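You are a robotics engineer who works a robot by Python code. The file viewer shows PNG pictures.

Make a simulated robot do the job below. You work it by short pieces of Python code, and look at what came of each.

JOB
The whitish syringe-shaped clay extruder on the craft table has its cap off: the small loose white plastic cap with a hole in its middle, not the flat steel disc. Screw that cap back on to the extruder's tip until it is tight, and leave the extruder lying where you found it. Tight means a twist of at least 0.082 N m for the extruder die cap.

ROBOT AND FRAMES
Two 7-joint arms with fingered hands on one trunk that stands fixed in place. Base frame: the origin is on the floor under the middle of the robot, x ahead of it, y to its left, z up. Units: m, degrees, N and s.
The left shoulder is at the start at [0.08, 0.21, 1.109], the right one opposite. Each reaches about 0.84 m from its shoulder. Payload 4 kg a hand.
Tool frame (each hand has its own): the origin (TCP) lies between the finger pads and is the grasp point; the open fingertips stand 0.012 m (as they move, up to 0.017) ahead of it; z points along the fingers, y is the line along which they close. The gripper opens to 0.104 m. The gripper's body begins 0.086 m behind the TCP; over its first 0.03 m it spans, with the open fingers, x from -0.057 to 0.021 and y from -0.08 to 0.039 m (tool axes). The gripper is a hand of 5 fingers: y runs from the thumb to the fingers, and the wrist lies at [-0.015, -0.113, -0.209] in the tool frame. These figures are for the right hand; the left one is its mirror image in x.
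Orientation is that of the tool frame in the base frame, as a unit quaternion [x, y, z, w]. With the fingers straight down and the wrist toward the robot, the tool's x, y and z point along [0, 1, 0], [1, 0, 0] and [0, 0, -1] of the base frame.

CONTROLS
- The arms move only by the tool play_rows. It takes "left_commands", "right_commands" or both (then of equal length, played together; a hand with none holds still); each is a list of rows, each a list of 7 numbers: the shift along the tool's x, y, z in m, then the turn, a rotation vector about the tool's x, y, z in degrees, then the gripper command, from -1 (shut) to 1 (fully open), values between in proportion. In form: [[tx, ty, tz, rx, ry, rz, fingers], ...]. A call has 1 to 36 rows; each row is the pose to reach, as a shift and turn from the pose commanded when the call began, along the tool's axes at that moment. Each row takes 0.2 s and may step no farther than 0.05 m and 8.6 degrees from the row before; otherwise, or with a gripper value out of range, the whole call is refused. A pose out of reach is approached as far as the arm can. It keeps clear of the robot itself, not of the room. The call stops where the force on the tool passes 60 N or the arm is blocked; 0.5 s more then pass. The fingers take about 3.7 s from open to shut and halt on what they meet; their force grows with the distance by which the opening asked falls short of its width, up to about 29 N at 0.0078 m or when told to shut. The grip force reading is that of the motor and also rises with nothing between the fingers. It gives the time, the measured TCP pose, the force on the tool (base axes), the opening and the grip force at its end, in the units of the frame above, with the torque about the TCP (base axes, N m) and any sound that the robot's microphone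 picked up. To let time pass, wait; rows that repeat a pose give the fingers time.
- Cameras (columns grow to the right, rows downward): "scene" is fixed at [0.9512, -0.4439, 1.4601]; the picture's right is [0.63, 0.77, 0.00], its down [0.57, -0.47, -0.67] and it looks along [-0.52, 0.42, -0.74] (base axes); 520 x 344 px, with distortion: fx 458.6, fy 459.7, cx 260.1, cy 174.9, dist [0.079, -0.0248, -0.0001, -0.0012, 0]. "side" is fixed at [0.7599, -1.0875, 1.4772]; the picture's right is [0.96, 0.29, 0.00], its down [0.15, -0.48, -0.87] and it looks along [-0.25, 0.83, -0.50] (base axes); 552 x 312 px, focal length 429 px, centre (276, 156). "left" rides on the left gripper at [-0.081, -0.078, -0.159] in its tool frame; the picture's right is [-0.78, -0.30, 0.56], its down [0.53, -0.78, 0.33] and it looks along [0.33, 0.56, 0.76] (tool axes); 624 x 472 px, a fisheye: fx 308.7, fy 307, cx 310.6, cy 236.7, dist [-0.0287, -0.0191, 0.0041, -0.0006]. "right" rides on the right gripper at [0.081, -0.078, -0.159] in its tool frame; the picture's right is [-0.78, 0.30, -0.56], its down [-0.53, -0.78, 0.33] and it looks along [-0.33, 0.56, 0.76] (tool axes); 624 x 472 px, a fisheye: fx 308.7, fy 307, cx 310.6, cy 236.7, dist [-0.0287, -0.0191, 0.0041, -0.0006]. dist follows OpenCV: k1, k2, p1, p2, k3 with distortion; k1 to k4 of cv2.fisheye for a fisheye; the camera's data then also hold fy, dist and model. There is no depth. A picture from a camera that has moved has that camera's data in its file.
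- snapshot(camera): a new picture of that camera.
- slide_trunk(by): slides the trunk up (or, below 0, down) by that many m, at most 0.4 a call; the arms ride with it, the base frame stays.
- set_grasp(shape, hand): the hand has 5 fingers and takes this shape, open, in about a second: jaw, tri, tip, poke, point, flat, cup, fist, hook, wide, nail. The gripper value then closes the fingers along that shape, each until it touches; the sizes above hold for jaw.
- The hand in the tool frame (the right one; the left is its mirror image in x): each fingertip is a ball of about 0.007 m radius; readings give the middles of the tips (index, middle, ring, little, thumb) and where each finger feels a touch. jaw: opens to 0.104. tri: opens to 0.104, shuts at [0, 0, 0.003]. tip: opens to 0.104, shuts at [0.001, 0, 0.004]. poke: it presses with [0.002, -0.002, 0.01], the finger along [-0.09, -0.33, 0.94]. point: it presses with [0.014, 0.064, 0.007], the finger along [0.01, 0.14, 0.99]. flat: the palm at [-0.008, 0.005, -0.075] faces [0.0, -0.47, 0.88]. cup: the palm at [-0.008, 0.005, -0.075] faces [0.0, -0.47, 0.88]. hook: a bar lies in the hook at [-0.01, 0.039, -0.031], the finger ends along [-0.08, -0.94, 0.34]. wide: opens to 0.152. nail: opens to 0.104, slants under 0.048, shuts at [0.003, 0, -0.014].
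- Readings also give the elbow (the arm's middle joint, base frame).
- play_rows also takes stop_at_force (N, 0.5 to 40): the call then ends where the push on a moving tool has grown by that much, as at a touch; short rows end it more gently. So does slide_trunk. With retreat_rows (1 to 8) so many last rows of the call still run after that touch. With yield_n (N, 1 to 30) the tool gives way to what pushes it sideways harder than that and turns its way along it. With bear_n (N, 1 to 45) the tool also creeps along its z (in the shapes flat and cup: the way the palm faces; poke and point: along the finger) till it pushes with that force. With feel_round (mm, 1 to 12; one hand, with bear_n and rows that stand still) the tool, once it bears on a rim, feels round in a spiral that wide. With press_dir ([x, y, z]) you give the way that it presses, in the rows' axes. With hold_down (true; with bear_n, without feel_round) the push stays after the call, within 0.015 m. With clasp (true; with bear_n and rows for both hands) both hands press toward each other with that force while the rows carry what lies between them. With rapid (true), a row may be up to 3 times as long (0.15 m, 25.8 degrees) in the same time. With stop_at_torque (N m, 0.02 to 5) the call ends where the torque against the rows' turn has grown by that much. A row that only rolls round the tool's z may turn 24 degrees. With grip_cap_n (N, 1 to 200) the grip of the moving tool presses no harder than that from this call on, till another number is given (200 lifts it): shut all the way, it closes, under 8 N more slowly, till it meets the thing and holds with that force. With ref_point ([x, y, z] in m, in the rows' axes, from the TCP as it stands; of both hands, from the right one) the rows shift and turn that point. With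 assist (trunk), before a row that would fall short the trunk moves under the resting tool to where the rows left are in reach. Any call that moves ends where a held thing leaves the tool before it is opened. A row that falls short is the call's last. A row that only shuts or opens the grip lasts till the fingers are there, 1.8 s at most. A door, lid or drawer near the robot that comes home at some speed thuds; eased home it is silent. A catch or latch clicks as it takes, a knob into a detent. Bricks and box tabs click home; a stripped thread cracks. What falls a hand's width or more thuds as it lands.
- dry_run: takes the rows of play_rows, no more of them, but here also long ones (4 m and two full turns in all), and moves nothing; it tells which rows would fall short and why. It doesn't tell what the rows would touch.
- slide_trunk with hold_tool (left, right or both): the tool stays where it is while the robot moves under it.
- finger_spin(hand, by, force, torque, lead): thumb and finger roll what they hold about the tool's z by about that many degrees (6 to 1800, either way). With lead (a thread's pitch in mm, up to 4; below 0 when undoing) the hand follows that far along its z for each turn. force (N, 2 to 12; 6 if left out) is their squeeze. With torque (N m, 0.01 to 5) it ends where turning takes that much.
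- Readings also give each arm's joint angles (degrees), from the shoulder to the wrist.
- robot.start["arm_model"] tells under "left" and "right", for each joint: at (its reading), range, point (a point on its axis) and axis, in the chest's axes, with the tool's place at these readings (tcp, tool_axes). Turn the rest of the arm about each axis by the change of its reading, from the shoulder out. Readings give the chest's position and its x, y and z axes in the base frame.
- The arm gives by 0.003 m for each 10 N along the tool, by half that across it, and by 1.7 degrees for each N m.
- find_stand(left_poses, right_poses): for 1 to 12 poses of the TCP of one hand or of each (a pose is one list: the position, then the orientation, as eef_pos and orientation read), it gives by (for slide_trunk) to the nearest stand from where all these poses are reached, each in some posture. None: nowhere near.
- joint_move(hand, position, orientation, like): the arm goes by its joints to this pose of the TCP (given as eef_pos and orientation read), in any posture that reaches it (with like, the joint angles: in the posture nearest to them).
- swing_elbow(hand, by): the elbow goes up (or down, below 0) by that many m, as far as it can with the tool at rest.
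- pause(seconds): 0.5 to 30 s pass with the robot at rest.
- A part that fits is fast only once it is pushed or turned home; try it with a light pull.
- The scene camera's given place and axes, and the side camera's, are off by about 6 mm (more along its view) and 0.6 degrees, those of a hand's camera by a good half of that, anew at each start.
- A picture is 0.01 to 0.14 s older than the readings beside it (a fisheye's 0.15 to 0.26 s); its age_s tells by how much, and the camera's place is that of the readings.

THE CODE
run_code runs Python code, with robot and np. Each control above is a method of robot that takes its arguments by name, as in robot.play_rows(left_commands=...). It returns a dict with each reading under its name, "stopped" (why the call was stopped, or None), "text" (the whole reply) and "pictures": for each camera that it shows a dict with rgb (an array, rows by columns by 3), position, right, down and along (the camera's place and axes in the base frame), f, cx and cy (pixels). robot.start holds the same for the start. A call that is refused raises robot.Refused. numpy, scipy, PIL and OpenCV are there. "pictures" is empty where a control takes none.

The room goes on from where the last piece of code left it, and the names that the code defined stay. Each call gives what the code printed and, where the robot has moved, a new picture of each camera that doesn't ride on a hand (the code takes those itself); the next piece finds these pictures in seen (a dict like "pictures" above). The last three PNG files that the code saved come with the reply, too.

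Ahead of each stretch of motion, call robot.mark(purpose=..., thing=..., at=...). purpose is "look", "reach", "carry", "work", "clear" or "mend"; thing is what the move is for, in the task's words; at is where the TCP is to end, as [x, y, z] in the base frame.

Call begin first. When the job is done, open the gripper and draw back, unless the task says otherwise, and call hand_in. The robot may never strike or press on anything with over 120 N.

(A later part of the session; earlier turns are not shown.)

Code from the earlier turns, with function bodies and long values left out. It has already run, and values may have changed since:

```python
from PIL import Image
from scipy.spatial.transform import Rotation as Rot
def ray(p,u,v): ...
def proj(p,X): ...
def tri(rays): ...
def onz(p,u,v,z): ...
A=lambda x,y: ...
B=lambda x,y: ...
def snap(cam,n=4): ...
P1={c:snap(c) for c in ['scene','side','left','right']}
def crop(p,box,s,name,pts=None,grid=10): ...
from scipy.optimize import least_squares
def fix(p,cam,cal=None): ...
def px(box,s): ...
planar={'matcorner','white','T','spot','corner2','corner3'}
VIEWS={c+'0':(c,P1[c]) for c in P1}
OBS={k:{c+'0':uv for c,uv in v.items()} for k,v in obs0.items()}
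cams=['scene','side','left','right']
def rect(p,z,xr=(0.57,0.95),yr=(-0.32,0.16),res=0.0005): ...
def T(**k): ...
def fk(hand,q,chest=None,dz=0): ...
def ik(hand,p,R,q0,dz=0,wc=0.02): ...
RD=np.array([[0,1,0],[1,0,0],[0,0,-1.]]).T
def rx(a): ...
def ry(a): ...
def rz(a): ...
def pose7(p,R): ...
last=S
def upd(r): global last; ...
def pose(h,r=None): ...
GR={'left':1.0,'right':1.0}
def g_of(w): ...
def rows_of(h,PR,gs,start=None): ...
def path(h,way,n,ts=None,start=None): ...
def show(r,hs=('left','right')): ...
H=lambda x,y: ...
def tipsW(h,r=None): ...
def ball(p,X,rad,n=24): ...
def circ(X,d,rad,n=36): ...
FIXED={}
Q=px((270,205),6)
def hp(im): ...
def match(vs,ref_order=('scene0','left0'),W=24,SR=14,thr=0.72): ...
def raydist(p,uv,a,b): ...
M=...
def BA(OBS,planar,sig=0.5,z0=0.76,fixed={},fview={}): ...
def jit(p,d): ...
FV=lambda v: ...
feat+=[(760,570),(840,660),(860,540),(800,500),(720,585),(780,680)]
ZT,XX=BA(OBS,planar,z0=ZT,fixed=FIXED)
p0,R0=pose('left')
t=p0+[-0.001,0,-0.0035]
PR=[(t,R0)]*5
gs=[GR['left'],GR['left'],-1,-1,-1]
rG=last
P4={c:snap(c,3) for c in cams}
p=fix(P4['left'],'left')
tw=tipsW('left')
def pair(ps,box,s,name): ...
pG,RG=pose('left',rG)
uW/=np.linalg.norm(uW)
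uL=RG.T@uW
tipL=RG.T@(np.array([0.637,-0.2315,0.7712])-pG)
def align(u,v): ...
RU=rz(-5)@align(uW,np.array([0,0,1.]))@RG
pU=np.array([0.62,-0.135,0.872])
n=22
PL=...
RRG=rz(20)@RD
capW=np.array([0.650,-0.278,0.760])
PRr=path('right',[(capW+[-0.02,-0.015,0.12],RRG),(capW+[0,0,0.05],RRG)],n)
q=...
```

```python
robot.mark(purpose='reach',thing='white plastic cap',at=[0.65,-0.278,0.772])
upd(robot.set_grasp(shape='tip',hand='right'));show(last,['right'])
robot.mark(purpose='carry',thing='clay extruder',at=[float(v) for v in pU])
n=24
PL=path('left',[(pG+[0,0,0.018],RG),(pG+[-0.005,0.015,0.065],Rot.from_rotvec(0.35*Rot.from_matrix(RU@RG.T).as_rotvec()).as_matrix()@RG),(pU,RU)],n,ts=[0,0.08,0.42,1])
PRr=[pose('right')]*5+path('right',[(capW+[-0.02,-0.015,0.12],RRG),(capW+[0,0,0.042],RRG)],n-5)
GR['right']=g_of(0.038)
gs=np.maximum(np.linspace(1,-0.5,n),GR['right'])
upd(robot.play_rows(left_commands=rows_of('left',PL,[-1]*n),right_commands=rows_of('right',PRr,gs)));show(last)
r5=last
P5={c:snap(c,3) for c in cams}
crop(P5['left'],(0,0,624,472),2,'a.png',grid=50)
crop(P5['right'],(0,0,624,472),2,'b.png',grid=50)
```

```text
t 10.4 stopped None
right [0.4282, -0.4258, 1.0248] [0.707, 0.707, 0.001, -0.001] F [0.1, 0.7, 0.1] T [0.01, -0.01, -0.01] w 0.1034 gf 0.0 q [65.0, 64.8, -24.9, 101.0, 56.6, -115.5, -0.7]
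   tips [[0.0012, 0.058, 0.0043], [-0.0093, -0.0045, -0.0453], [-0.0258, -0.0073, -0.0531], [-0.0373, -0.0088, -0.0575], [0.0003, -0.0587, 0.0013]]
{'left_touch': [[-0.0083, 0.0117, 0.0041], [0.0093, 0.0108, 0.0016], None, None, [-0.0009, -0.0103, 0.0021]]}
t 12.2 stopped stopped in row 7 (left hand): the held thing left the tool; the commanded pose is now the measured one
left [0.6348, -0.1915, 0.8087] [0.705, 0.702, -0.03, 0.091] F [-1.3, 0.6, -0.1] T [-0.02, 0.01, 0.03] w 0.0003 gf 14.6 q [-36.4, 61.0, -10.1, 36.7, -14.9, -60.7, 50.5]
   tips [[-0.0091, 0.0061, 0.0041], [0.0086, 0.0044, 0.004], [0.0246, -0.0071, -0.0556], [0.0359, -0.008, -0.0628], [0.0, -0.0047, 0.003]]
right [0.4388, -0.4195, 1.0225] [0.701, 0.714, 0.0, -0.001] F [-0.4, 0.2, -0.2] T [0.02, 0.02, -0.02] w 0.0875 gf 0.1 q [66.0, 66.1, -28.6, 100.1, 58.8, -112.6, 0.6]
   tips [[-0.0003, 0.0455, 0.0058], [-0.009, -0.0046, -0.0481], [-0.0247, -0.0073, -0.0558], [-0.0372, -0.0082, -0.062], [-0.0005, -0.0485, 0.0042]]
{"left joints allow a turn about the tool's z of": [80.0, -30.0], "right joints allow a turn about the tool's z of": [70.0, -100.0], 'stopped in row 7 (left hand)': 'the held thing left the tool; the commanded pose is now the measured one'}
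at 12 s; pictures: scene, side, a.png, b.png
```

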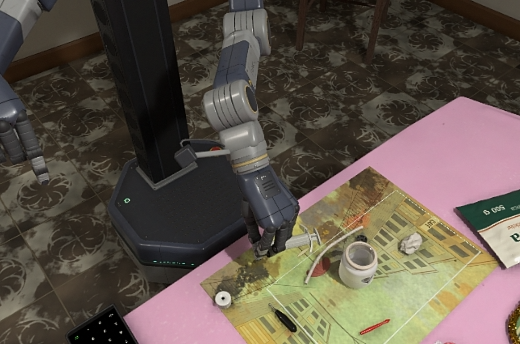

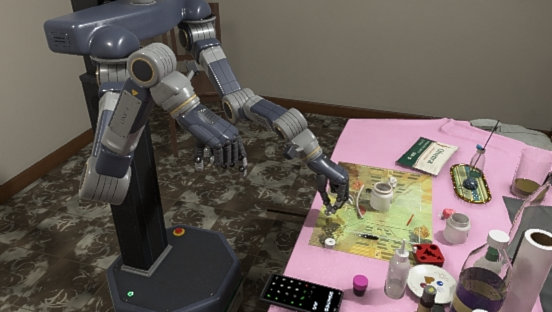

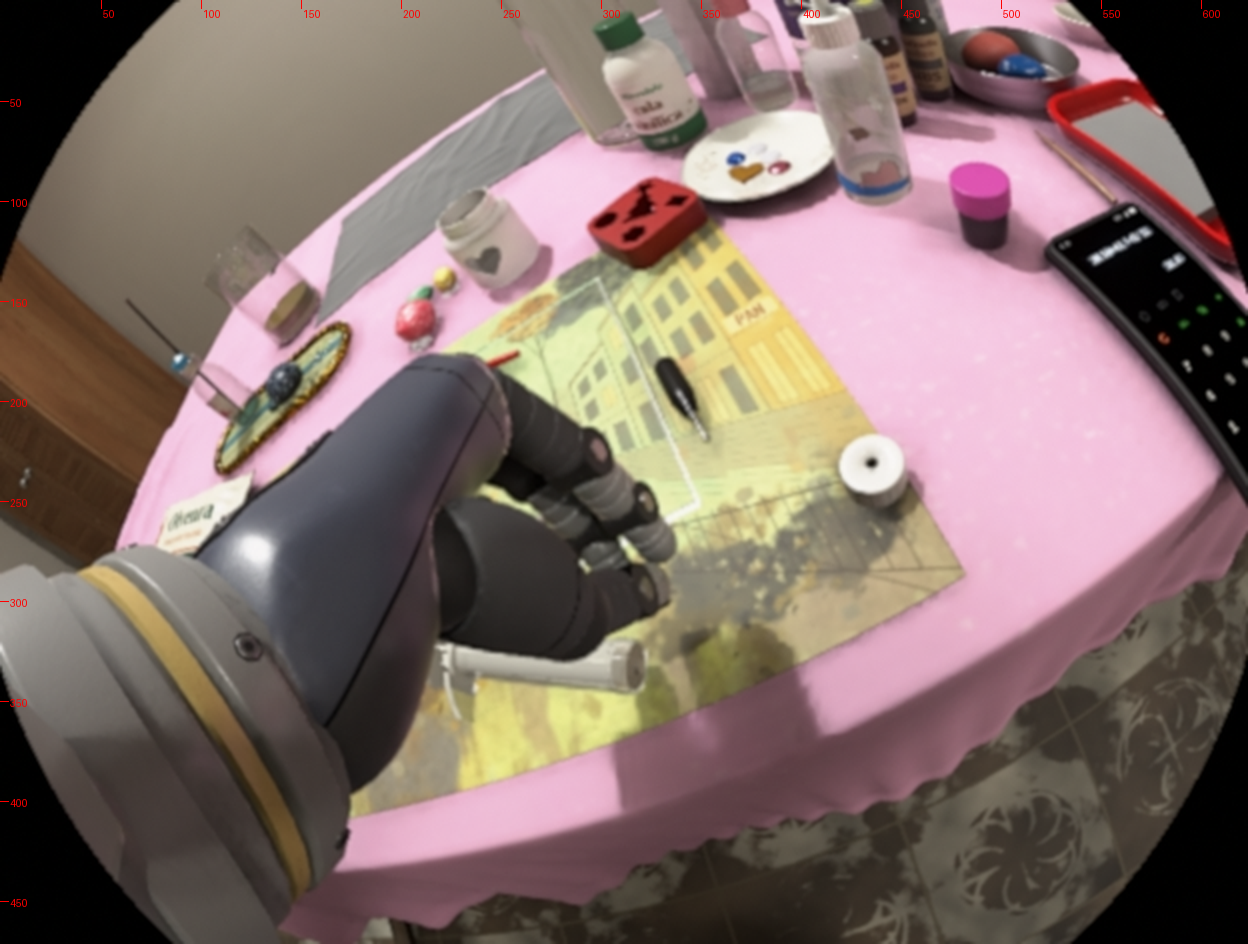

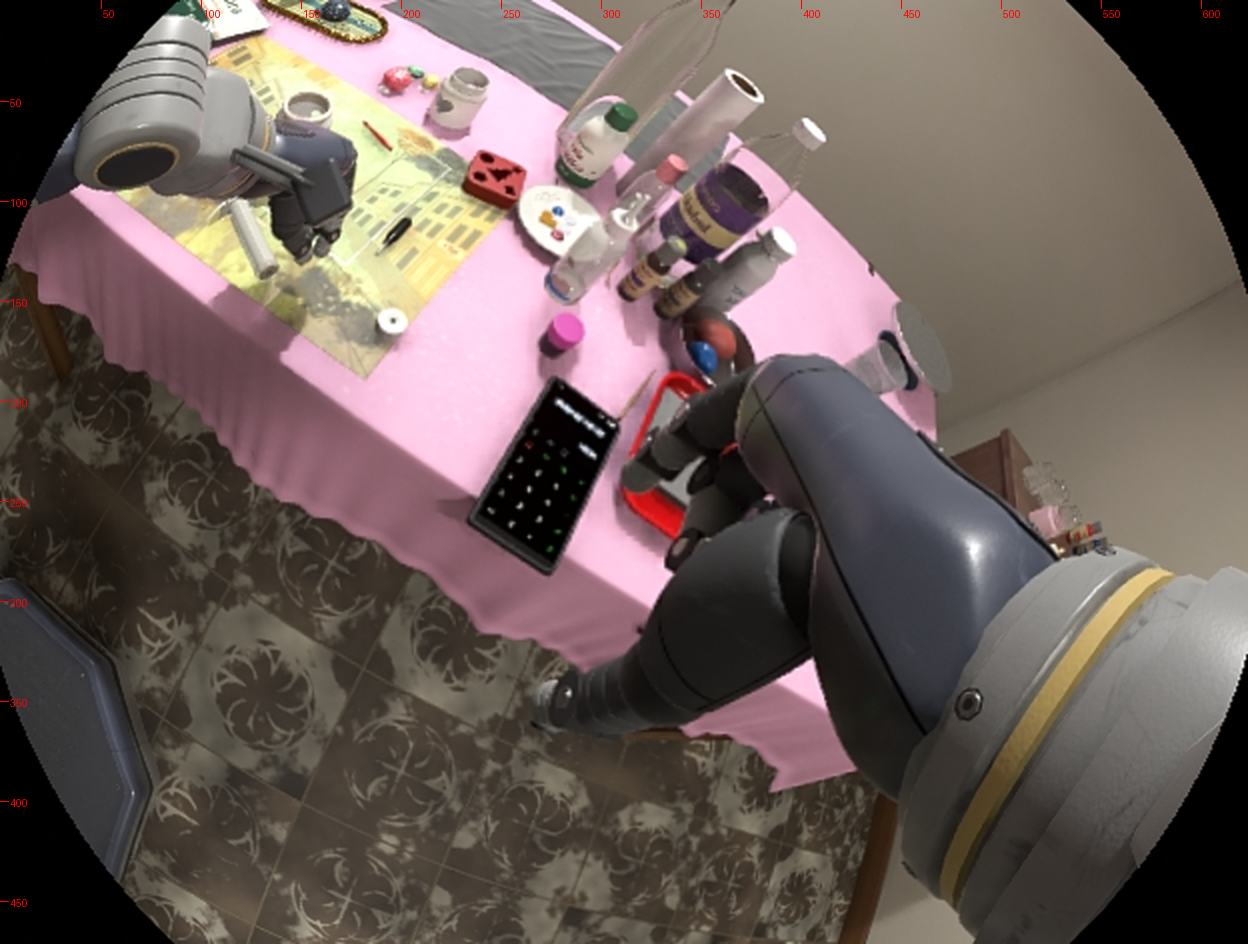

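```python
print(r5['text'])
VIEWS['left5']=('left',P5['left']);VIEWS['right5']=('right',P5['right'])
match(['left5','right5'],thr=0.7)
OBS['cap']['left5']=H(871,462)
ZT,XX=BA(OBS,planar,z0=ZT,fixed=FIXED)
crop(P5['left'],(200,280,350,380),8,'a.png')
crop(P5['right'],(90,80,170,155),12,'b.png')
pair([P1['scene'],P5['scene']],(250,200,390,300),7,'c.png')
```

```text
t: 12.2
left_eef_pos: [0.6348, -0.1915, 0.8087]
left_orientation: [0.705, 0.702, -0.03, 0.091]
left_ft_force: [-1.3, 0.6, -0.1]
left_torque: [-0.02, 0.01, 0.03]
left_gripper_width: 0.0003
left_grasp_force: 14.6
left_shape: tri
left_fingertips: [[-0.0091, 0.0061, 0.0041], [0.0086, 0.0044, 0.004], [0.0246, -0.0071, -0.0556], [0.0359, -0.008, -0.0628], [0.0, -0.0047, 0.003]]
left_joint angles: [-36.4, 61.0, -10.1, 36.7, -14.9, -60.7, 50.5]
left_elbow: [0.2887, 0.0644, 0.9462]
right_eef_pos: [0.4388, -0.4195, 1.0225]
right_orientation: [0.701, 0.714, 0.0, -0.001]
right_ft_force: [-0.4, 0.2, -0.2]
right_torque: [0.02, 0.02, -0.02]
right_gripper_width: 0.0875
right_grasp_force: 0.1
right_shape: tip
right_fingertips: [[-0.0003, 0.0455, 0.0058], [-0.009, -0.0046, -0.0481], [-0.0247, -0.0073, -0.0558], [-0.0372, -0.0082, -0.062], [-0.0005, -0.0485, 0.0042]]
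right_joint angles: [66.0, 66.1, -28.6, 100.1, 58.8, -112.6, 0.6]
right_elbow: [0.1812, -0.4534, 0.9719]
left joints allow a turn about the tool's z of: [80.0, -30.0]
right joints allow a turn about the tool's z of: [70.0, -100.0]
trunk travel left (down, up): [-0.483, 0.357]
chest position: [0.0029, -0.0022, 1.1079]
chest axes: [[1.0, 0.0, -0.0027], [0.0, 1.0, 0.0016], [0.0027, -0.0016, 1.0]]
stopped in row 7 (left hand): the held thing left the tool; the commanded pose is now the measured one
{'right5': 18, 'left5': 13}
scene [-2.13   11.2212 -3.7182] [-0.196   0.0544  0.2858]
side [ 1.9005 -0.9391  0.1748] [-0.1113 -0.2085 -0.1888]
left [-1.675   3.6492 -1.6637] [-0.2771 -0.2776 -0.0011]
right [ 0.3081  3.7392 -3.5362] [-0.0689 -0.0488  0.1116]
 jit left0 [ 0.71  0.   -0.31] [ 0.01 -0.02  0.06]
 jit right0 [-0.5  -0.87 -0.15] [ 0.    0.01 -0.06]
 jit left1 [-0.3  -0.64 -0.51] [-0.03  0.02 -0.01]
 jit left2 [ 1.03 -0.59  1.33] [ 0.03 -0.02 -0.  ]
 jit left5 [-1.28  2.43 -0.25] [ 0.05  0.02 -0.  ]
 jit right5 [0.05 0.65 0.2 ] [ 0.03 -0.01  0.04]
z 0.7599298309217728 0.0013875907525913924 rms 0.5194950044489753
at 12 s; pictures: a.png, b.png, c.png
```

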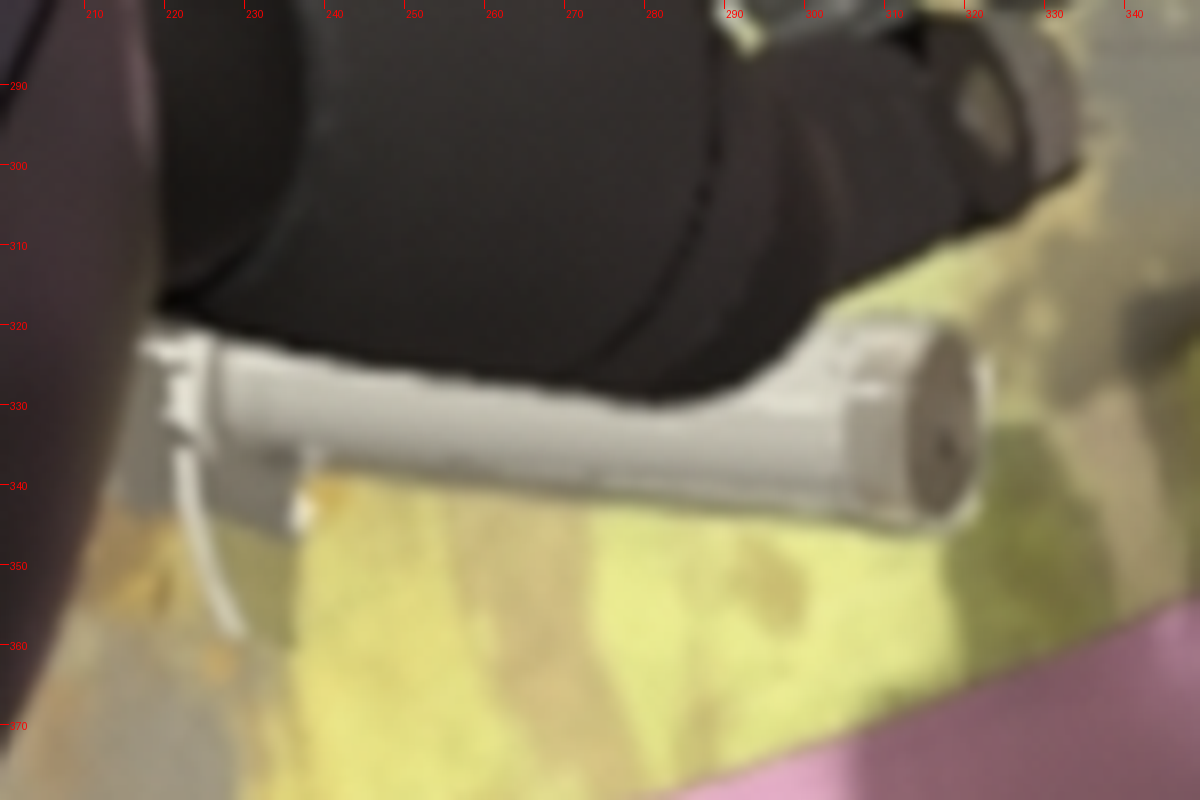

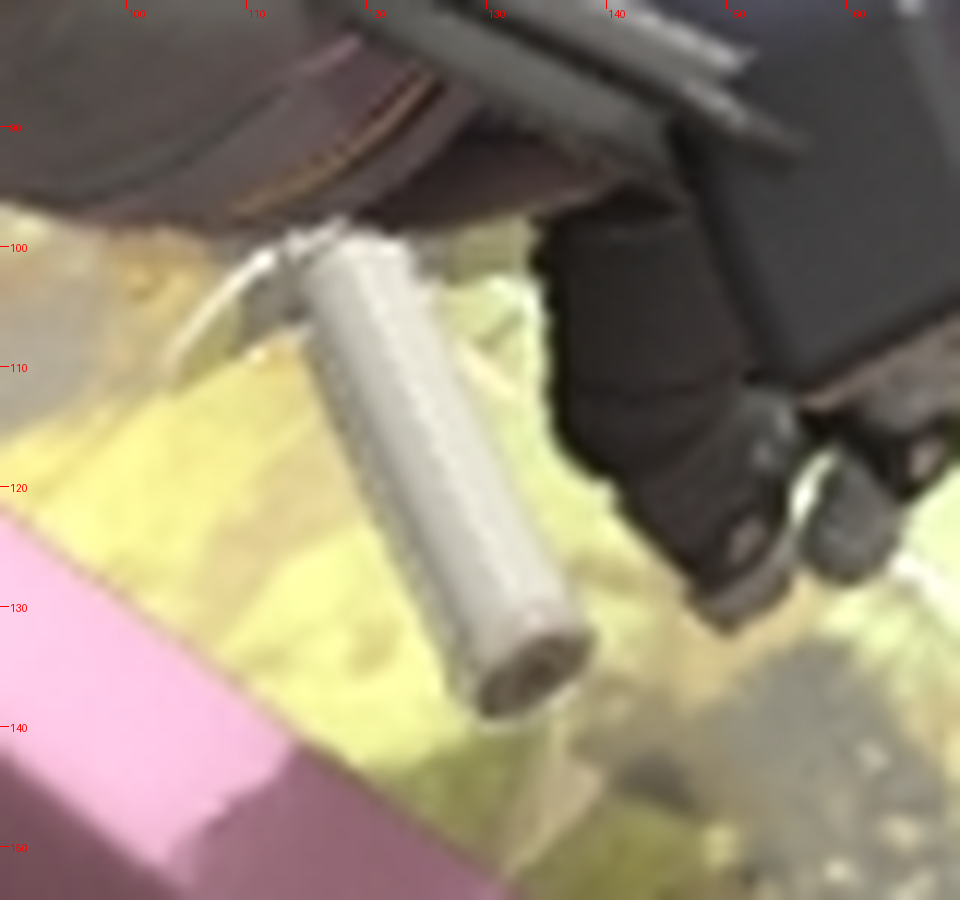

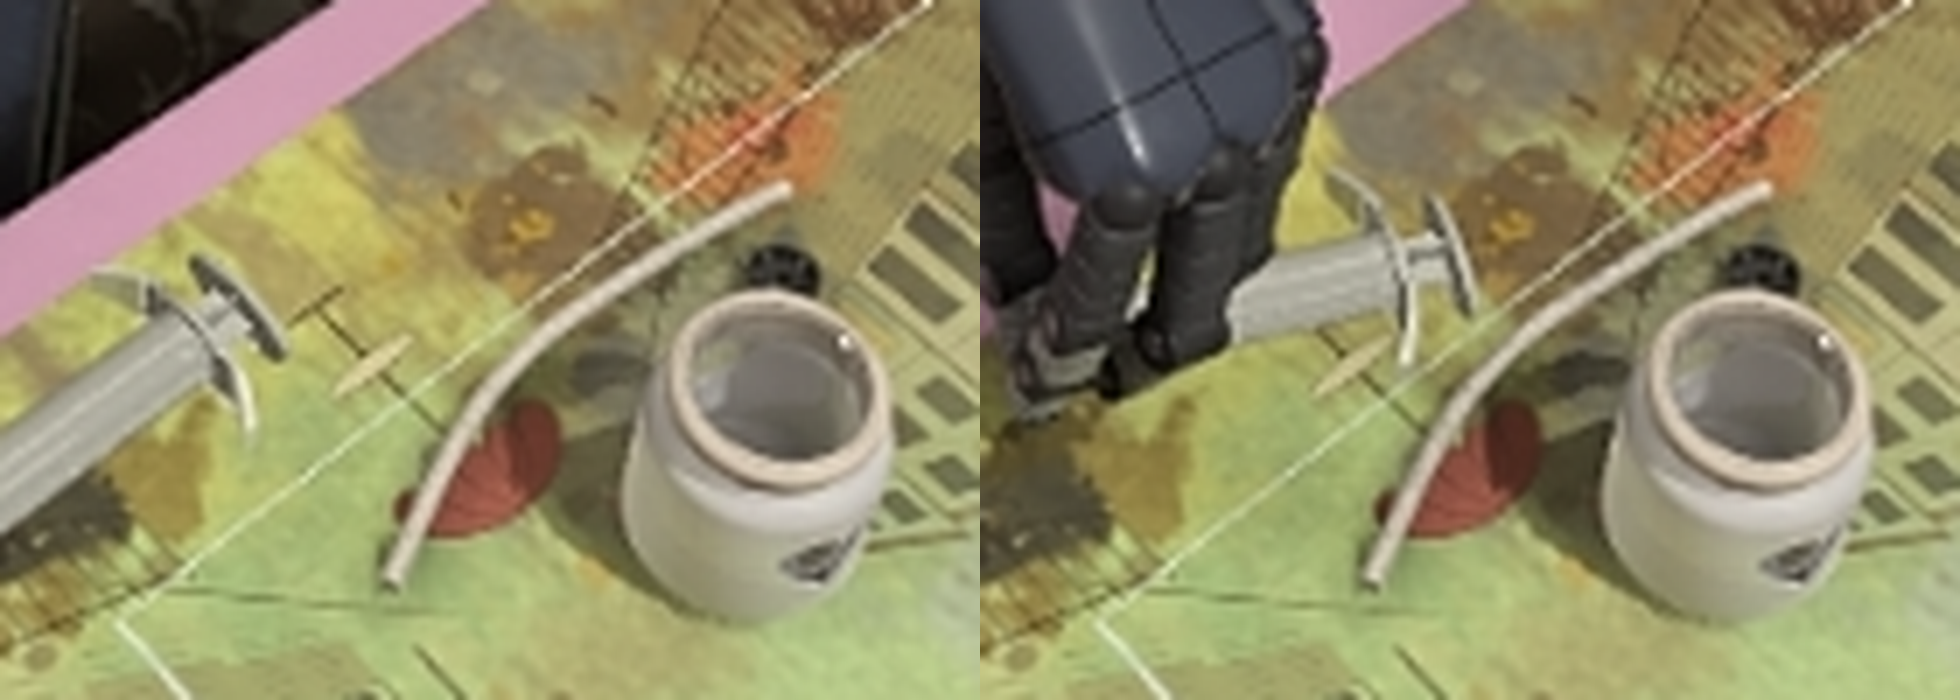

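```python
crop(P5['side'],(300,160,390,250),11,'d.png')
```

```text
at 12 s; pictures: d.png
```

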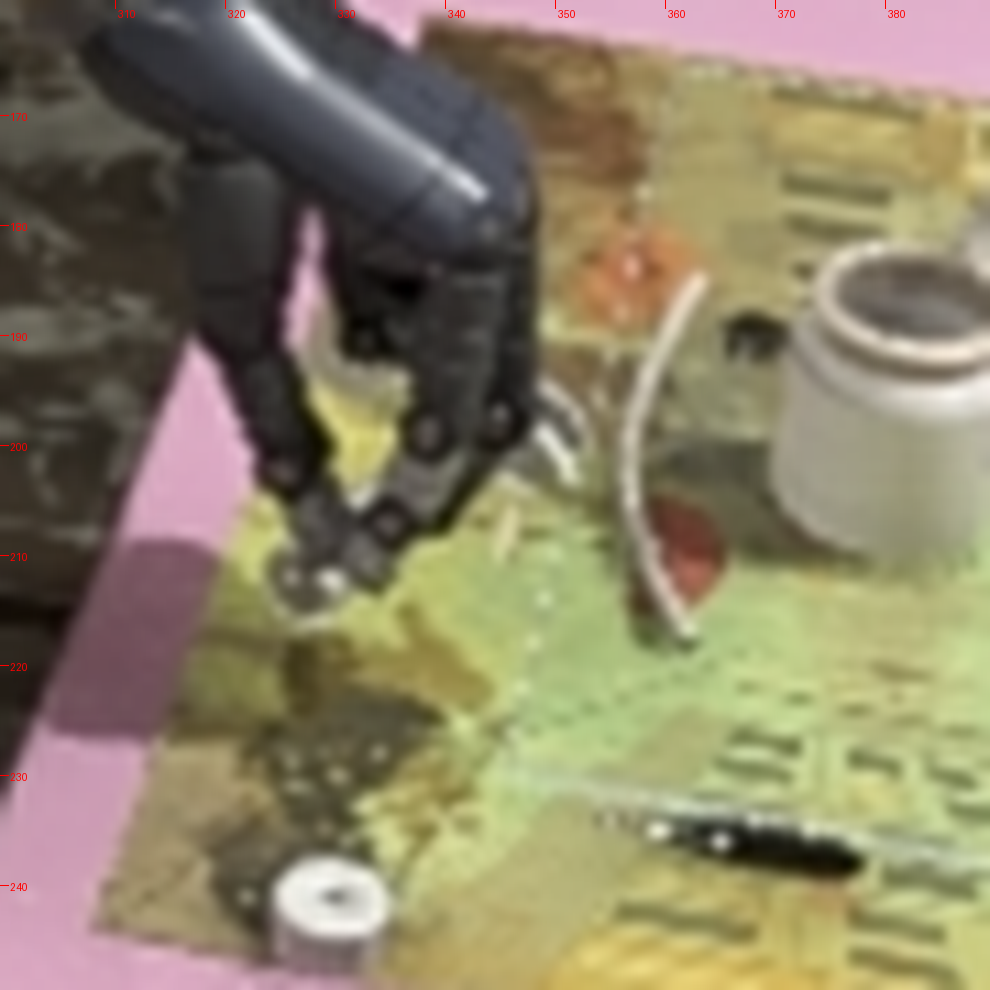

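```python
F={c:FV(c+'0') for c in cams};F['l5']=FV('left5');F['r5']=FV('right5')
A5=px((200,280),8);B5=px((90,80),12);C5=lambda x,y:px((250,200),7)(x-980,y);D5=px((300,160),11)
tip5=T(l5=A5(940,428),r5=B5(530,668),side=D5(302,585));print('tip',tip5)
print('wing near',T(l5=A5(240,635),r5=B5(170,362),scene=C5(1335,170)))
fl5=onz(F['scene'],*C5(1398,275),0.773);pl5=onz(F['scene'],*C5(1455,258),0.7735);print(fl5,pl5,onz(F['scene'],*C5(1405,365),0.778))
def fit_axis(edges,a,b,r=None,fixz=False):
    u=(b-a)/np.linalg.norm(b-a);e1=np.cross(u,[0,0,1.] if abs(u[2])<.7 else [0,1.,0]);e1/=np.linalg.norm(e1);e2=np.cross(u,e1)
    def ab(x): return a+x[0]*e1+x[1]*e2,b+x[2]*e1+x[3]*e2
    def f(x):
        A_,B_=ab(x)
        return np.array([(abs(raydist(p,uv,A_,B_))-k*x[4])/s for p,uv,k,s in edges]+list(x[:4]/np.array([.01,.001 if fixz else .01]*2))+[(x[4]-(r or .0102))/.0005])
    o=least_squares(f,[0,0,0,0,r or .0102],x_scale=.001);return (*ab(o.x),o.x[4],o.fun.round(1),np.sqrt(np.diag(np.linalg.inv(o.jac.T@o.jac)))*1000)
E=[(F['l5'],A5(*q),1,.0004) for q in [(350,478),(600,505),(820,527),(830,322)]]+[(F['r5'],B5(*q),1,.0006) for q in [(300,330),(425,630),(425,275),(555,565)]]+[(F['scene'],C5(*q),1,.0006) for q in [(1285,258),(1365,236),(1260,342),(1380,313)]]+[(F['l5'],A5(940,428),0,.0004),(F['r5'],B5(530,668),0,.0006)]
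res=fit_axis(E,tip5[0],fl5);print(res);a5,b5=res[:2]
print('yaw',np.degrees(np.arctan2(*(b5-a5)[:2])),np.linalg.norm(b5-a5))
# the failed grasp
p=fix(P4['left'],'left');S4=lambda x,y:px((310,190),16)(x-720,y);C4=lambda x,y:px((225,220),10)(x-800,y);R4=lambda x,y:px((105,90),10)(x-800,y)
F['l4']=p
print('tip before/after',T(side=S4(720+287,630),scene=C4(800+160,555),right=R4(800+605,568))[0],T(side=S4(1024,630),scene=C4(968,568),right=R4(1410,565))[0])
print('plunger edge shift', onz(F['right'],*R4(800+130,335),.773)-onz(F['right'],*R4(930,322),.773), onz(F['scene'],*C4(800+655,305),.773)-onz(F['scene'],*C4(1457,305),.773))
```

```text
tip (array([ 0.6206, -0.1665,  0.7703]), [np.float64(0.000711516098772172), np.float64(0.00038265094299543695), np.float64(0.00035607800174403635)])
wing near (array([ 0.6248, -0.0862,  0.7749]), [np.float64(0.0007885976319382455), np.float64(0.0008572894974511569), np.float64(0.0007712555389354089)])
[ 0.6575 -0.0942  0.773 ] [ 0.6631 -0.0797  0.7735] [ 0.6798 -0.1136  0.778 ]
(array([ 0.6205, -0.1664,  0.7691]), array([ 0.6556, -0.0932,  0.7725]), np.float64(0.01003441330684167), array([ 1.2,  0.3,  0.5, -0.5, -1. ,  0.3,  0.8, -0. , -1.6, -0.2, -0.4,
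       -0.7,  0.3,  1.3, -0. ,  0.1, -0.2,  0.1, -0.3]), array([0.4082, 1.4958, 0.3052, 0.7243, 0.148 ]))
yaw 25.68156077742434 0.08124146170115515
tip before/after [ 0.6353 -0.2315  0.77  ] [ 0.6375 -0.2314  0.7695]
plunger edge shift [-0.0021 -0.002   0.    ] [-0.0002 -0.0003  0.    ]
at 12 s; pictures: none, as the robot has not moved
```

```python
a5=np.array([0.6205,-0.1664,0.7700]);b5=np.array([0.6560,-0.0932,0.7728])
xa=(b5-a5)/np.linalg.norm(b5-a5);ya=np.cross([0,0,-1.],xa);ya/=np.linalg.norm(ya);za=np.cross(xa,ya)
RLG2=np.stack([xa,ya,za],1)
pLG2=a5+0.042*xa-0.0034*za
print(pLG2,RLG2)
robot.mark(purpose='mend',thing='clay extruder',at=[float(v) for v in pLG2])
n=13
PL=path('left',[(pLG2+[0,-0.004,0.032],RLG2),(pLG2+[0,0,0.02],RLG2),(pLG2,RLG2)],n,ts=[0,0.62,0.78,1])
GR['left']=g_of(0.038)
upd(robot.play_rows(left_commands=rows_of('left',PL,[GR['left']]*n),grip_cap_n=8));show(last,['left']);print(tipsW('left'))
r6=last
P6={c:snap(c,3) for c in cams}
p=fix(P6['left'],'left');tw=tipsW('left')
M=np.vstack([circ(a5,xa,.0102),circ(a5+.042*xa,xa,.0102)])
crop(p,(270,205,430,365),6,'a.png',pts=np.vstack([proj(p,ball(p,tw[i],.007)) for i in (0,1,4)]+[proj(p,M)]))
crop(P6['side'],(300,160,390,250),11,'b.png')
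```

```text
[ 0.6388 -0.1287  0.7748] [[ 0.4361  0.8998  0.015 ]
 [ 0.8992 -0.4364  0.0309]
 [ 0.0344  0.     -0.9994]]
t 15.3 stopped None
left [0.6371, -0.1286, 0.7747] [0.848, 0.529, 0.013, -0.007] F [0.2, 0.4, 0.2] T [0.02, 0.01, -0.01] w 0.0359 gf 0.1 q [-27.9, 57.1, -9.9, 40.6, 1.1, -60.7, 9.2]
   tips [[-0.0085, 0.0271, 0.0037], [0.0085, 0.0264, 0.0042], [0.0246, -0.0068, -0.0552], [0.0359, -0.008, -0.0628], [-0.0004, -0.0274, 0.0021]]
{"left joints allow a turn about the tool's z of": [50.0, -50.0]}
[[ 0.6578 -0.1481  0.7708]
 [ 0.6646 -0.1325  0.7708]
 [ 0.641  -0.1049  0.8306]
 [ 0.6448 -0.0945  0.8385]
 [ 0.6123 -0.1169  0.7725]]
at 15 s; pictures: scene, side, a.png, b.png
```

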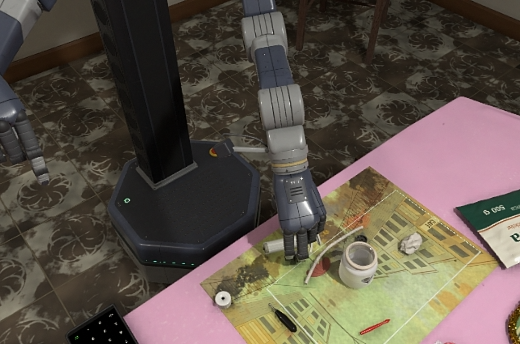

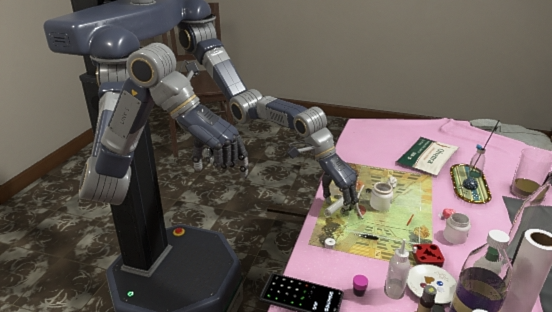

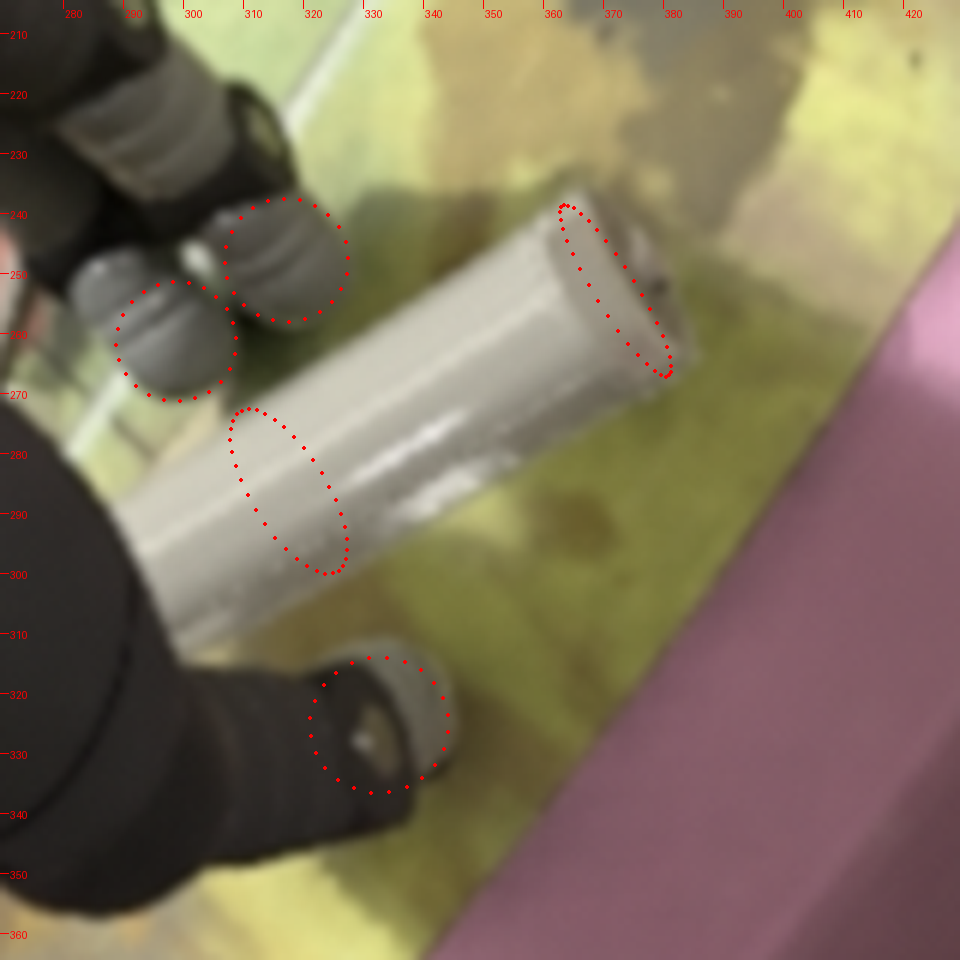

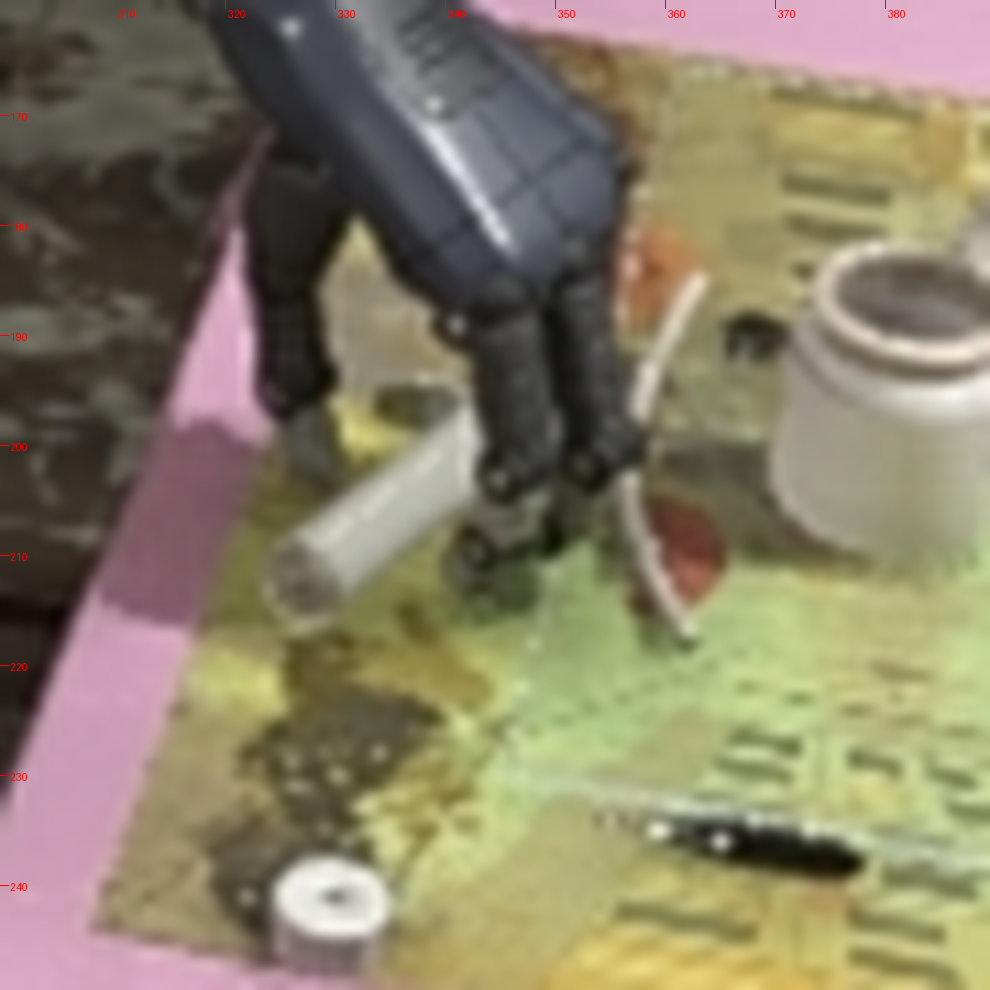

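```python
VIEWS['left6']=('left',P6['left'])
OBS['li6']={'left6':Q(287,262)};FIXED['li6']=tw[0]
OBS['lm6']={'left6':Q(176,340)};FIXED['lm6']=tw[1]
OBS['lt6']={'left6':Q(385,708)};FIXED['lt6']=tw[4]
feat+=[(620,660),(700,650)]
match(['left6','left5','left2','left1','right5'],thr=0.7)
for k in ('f32','f33'): OBS.pop(k,None)
feat=feat[:-2]
ZT,XX=BA(OBS,planar,z0=ZT,fixed=FIXED)
F={c:FV(c+'0') for c in cams};F['l5']=FV('left5');F['r5']=FV('right5');F['l6']=FV('left6')
E=[(F['l5'],A5(*q),1,.0004) for q in [(350,478),(600,505),(820,527),(830,322)]]+[(F['r5'],B5(*q),1,.0006) for q in [(300,330),(425,630),(425,275),(555,565)]]+[(F['scene'],C5(*q),1,.0006) for q in [(1285,258),(1365,236),(1260,342),(1380,313)]]+[(F['l5'],A5(940,428),0,.0004),(F['r5'],B5(530,668),0,.0006)]
E+=[(F['l6'],Q(*q),1,.0003) for q in [(130,490),(340,352),(540,215),(250,632),(420,532),(620,415)]]+[(F['side'],D5(*q),1,.0008) for q in [(330,515),(440,425),(375,572),(440,520)]]+[(F['side'],D5(303,585),0,.0008)]
res=fit_axis(E,a5,b5);print(res)
A_,B_=res[:2];u=(B_-A_)/np.linalg.norm(B_-A_)
for k in ('li6','lm6','lt6'):
    d=XX[k]-A_;d-=u*(d@u);print(k,XX[k],(RLG2.T@d*1000).round(1))
```

```text
{'right5': 18, 'left6': 17, 'left5': 13, 'left2': 12, 'left1': 13}
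scene [-2.5847 11.3821 -4.3277] [-0.1798  0.0383  0.2886]
side [ 1.6755 -0.4701 -0.7501] [-0.095  -0.2249 -0.1761]
left [-1.8256  3.7788 -2.4286] [-0.2824 -0.2429  0.007 ]
right [ 0.7412  4.3451 -4.0277] [-0.0868 -0.0423  0.1085]
 jit left0 [ 0.82 -0.11 -0.54] [ 0.   -0.02  0.07]
 jit right0 [-0.51 -0.92 -0.11] [ 0.    0.01 -0.06]
 jit left1 [-0.22 -1.09 -0.79] [-0.05  0.02 -0.01]
 jit left2 [ 1.11 -1.04  0.97] [ 0.03 -0.03 -0.  ]
 jit left5 [-1.23  1.94 -0.53] [ 0.05  0.03 -0.01]
 jit right5 [0.03 0.63 0.2 ] [ 0.03 -0.01  0.04]
 jit left6 [-0.21  1.27  1.04] [0.03 0.   0.  ]
z 0.7598599339762662 0.0012973659198477888 rms 0.5122525363238524
(array([ 0.6201, -0.1662,  0.7699]), array([ 0.6553, -0.0928,  0.7716]), np.float64(0.010268649945567754), array([-0.4, -1. , -0.5, -0.7, -2.4, -0.3,  1.5, -0.3, -2.2, -0.4, -0.4,
       -1.2,  0.6,  1.2, -0.6,  0.3,  2. ,  1.6,  1.3,  2.4, -1.5,  0. ,
       -2. , -2.3,  0.6, -0. ,  0. , -0.1,  0.1,  0.1]), array([0.2281, 0.5379, 0.2269, 0.475 , 0.0919]))
li6 [ 0.6573 -0.1465  0.7717] [ 0.1 25.1 -1.2]
lm6 [ 0.6644 -0.1311  0.7719] [ 0.1 24.9 -1. ]
lt6 [ 0.6126 -0.1169  0.7735] [ -0.1 -28.   -2.8]
at 15 s; pictures: none, as the robot has not moved
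```

```python
row=[0,0.0013,0.0007,0,0,0,-1];GR['left']=-1
upd(robot.play_rows(left_commands=[row]*3,grip_cap_n=8));show(last,['left'])
rG=last
P7={c:snap(c,3) for c in cams}
crop(P7['left'],(270,205,430,365),6,'a.png')
pair([P6['side'],P7['side']],(315,185,365,225),16,'b.png')
```

```text
t 16.3 stopped None
left [0.6393, -0.1299, 0.7745] [0.848, 0.529, 0.013, -0.007] F [0.4, -0.3, -0.1] T [-0.04, 0.01, 0.0] w 0.0133 gf 6.3 q [-28.0, 57.7, -9.9, 39.5, 1.1, -60.1, 9.2]
   tips [[-0.0092, 0.0151, 0.005], [0.0092, 0.014, 0.0049], [0.0246, -0.0068, -0.0552], [0.0359, -0.008, -0.0628], [-0.0001, -0.0182, 0.0031]]
{'left_mean force': [0.25, -0.14, 0.1], 'left_touch': [[-0.0087, 0.0089, 0.002], [0.0093, 0.0092, 0.0029], None, None, [-0.0004, -0.012, 0.0015]], 'right_mean force': [-0.22, 0.27, -0.06], "left joints allow a turn about the tool's z of": [50.0, -50.0]}
at 16 s; pictures: scene, side, a.png, b.png
```

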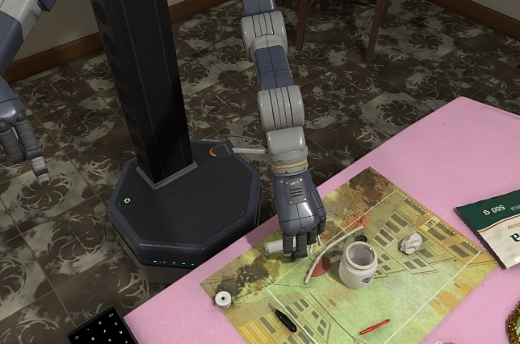

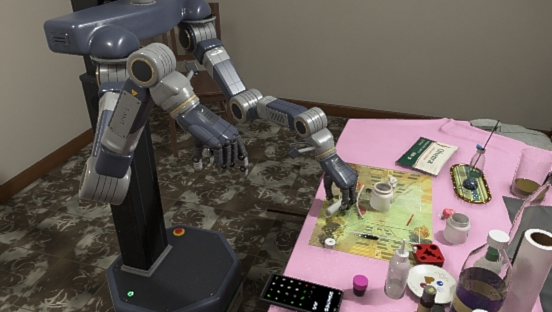

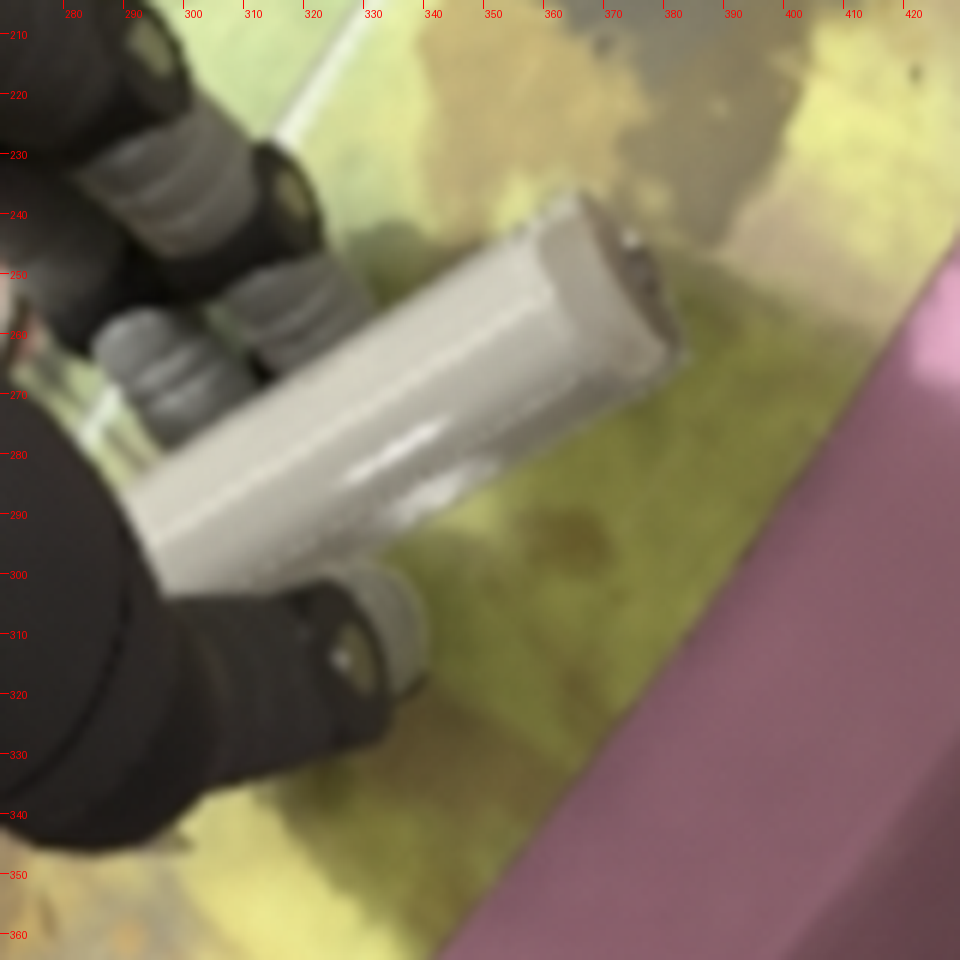

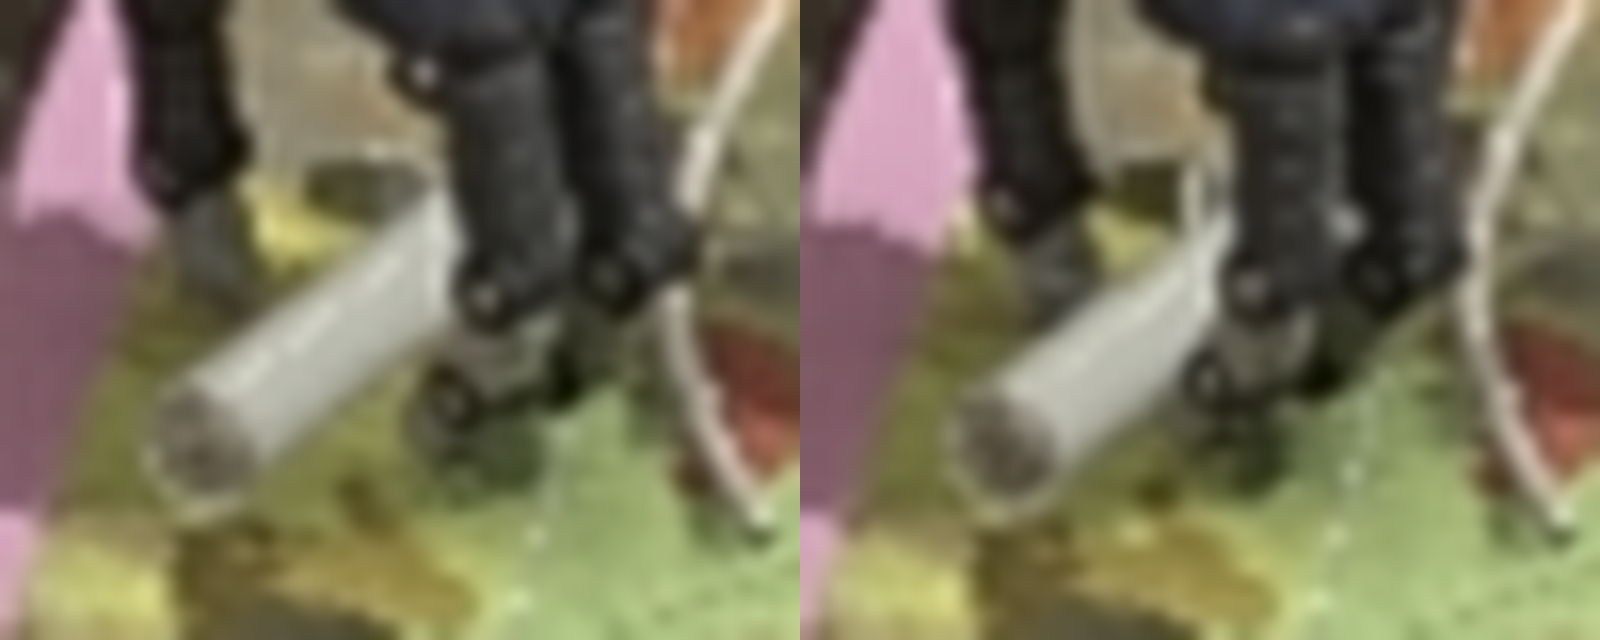

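```python
p0,R0=pose('left')
robot.mark(purpose='carry',thing='clay extruder',at=[float(v) for v in p0+[0,0,0.012]])
PL=[(p0+[0,0,z],R0) for z in (0.002,0.005,0.009,0.012)]
upd(robot.play_rows(left_commands=rows_of('left',PL,[-1]*4)));show(last,['left'])
P8={c:snap(c,3) for c in cams}
pair([P7['left'],P8['left']],(270,215,400,355),7,'a.png')
pair([P7['side'],P8['side']],(315,180,365,225),16,'b.png')
```

```text
t 17.5 stopped None
left [0.639, -0.1291, 0.7861] [0.848, 0.529, 0.013, -0.007] F [0.3, -0.3, -1.1] T [-0.01, -0.02, 0.01] w 0.0164 gf 8.0 q [-27.9, 58.3, -9.8, 40.4, 1.3, -61.7, 9.0]
   tips [[-0.0083, 0.0159, 0.0043], [0.0092, 0.0151, 0.0038], [0.0248, -0.0058, -0.0636], [0.0374, -0.0072, -0.069], [0.0001, -0.0147, 0.0029]]
{'left_touch': [[-0.0088, 0.01, 0.0023], [0.009, 0.0106, 0.0023], None, None, [-0.0005, -0.0101, 0.0005]], "left joints allow a turn about the tool's z of": [50.0, -50.0]}
at 18 s; pictures: scene, side, a.png, b.png
```

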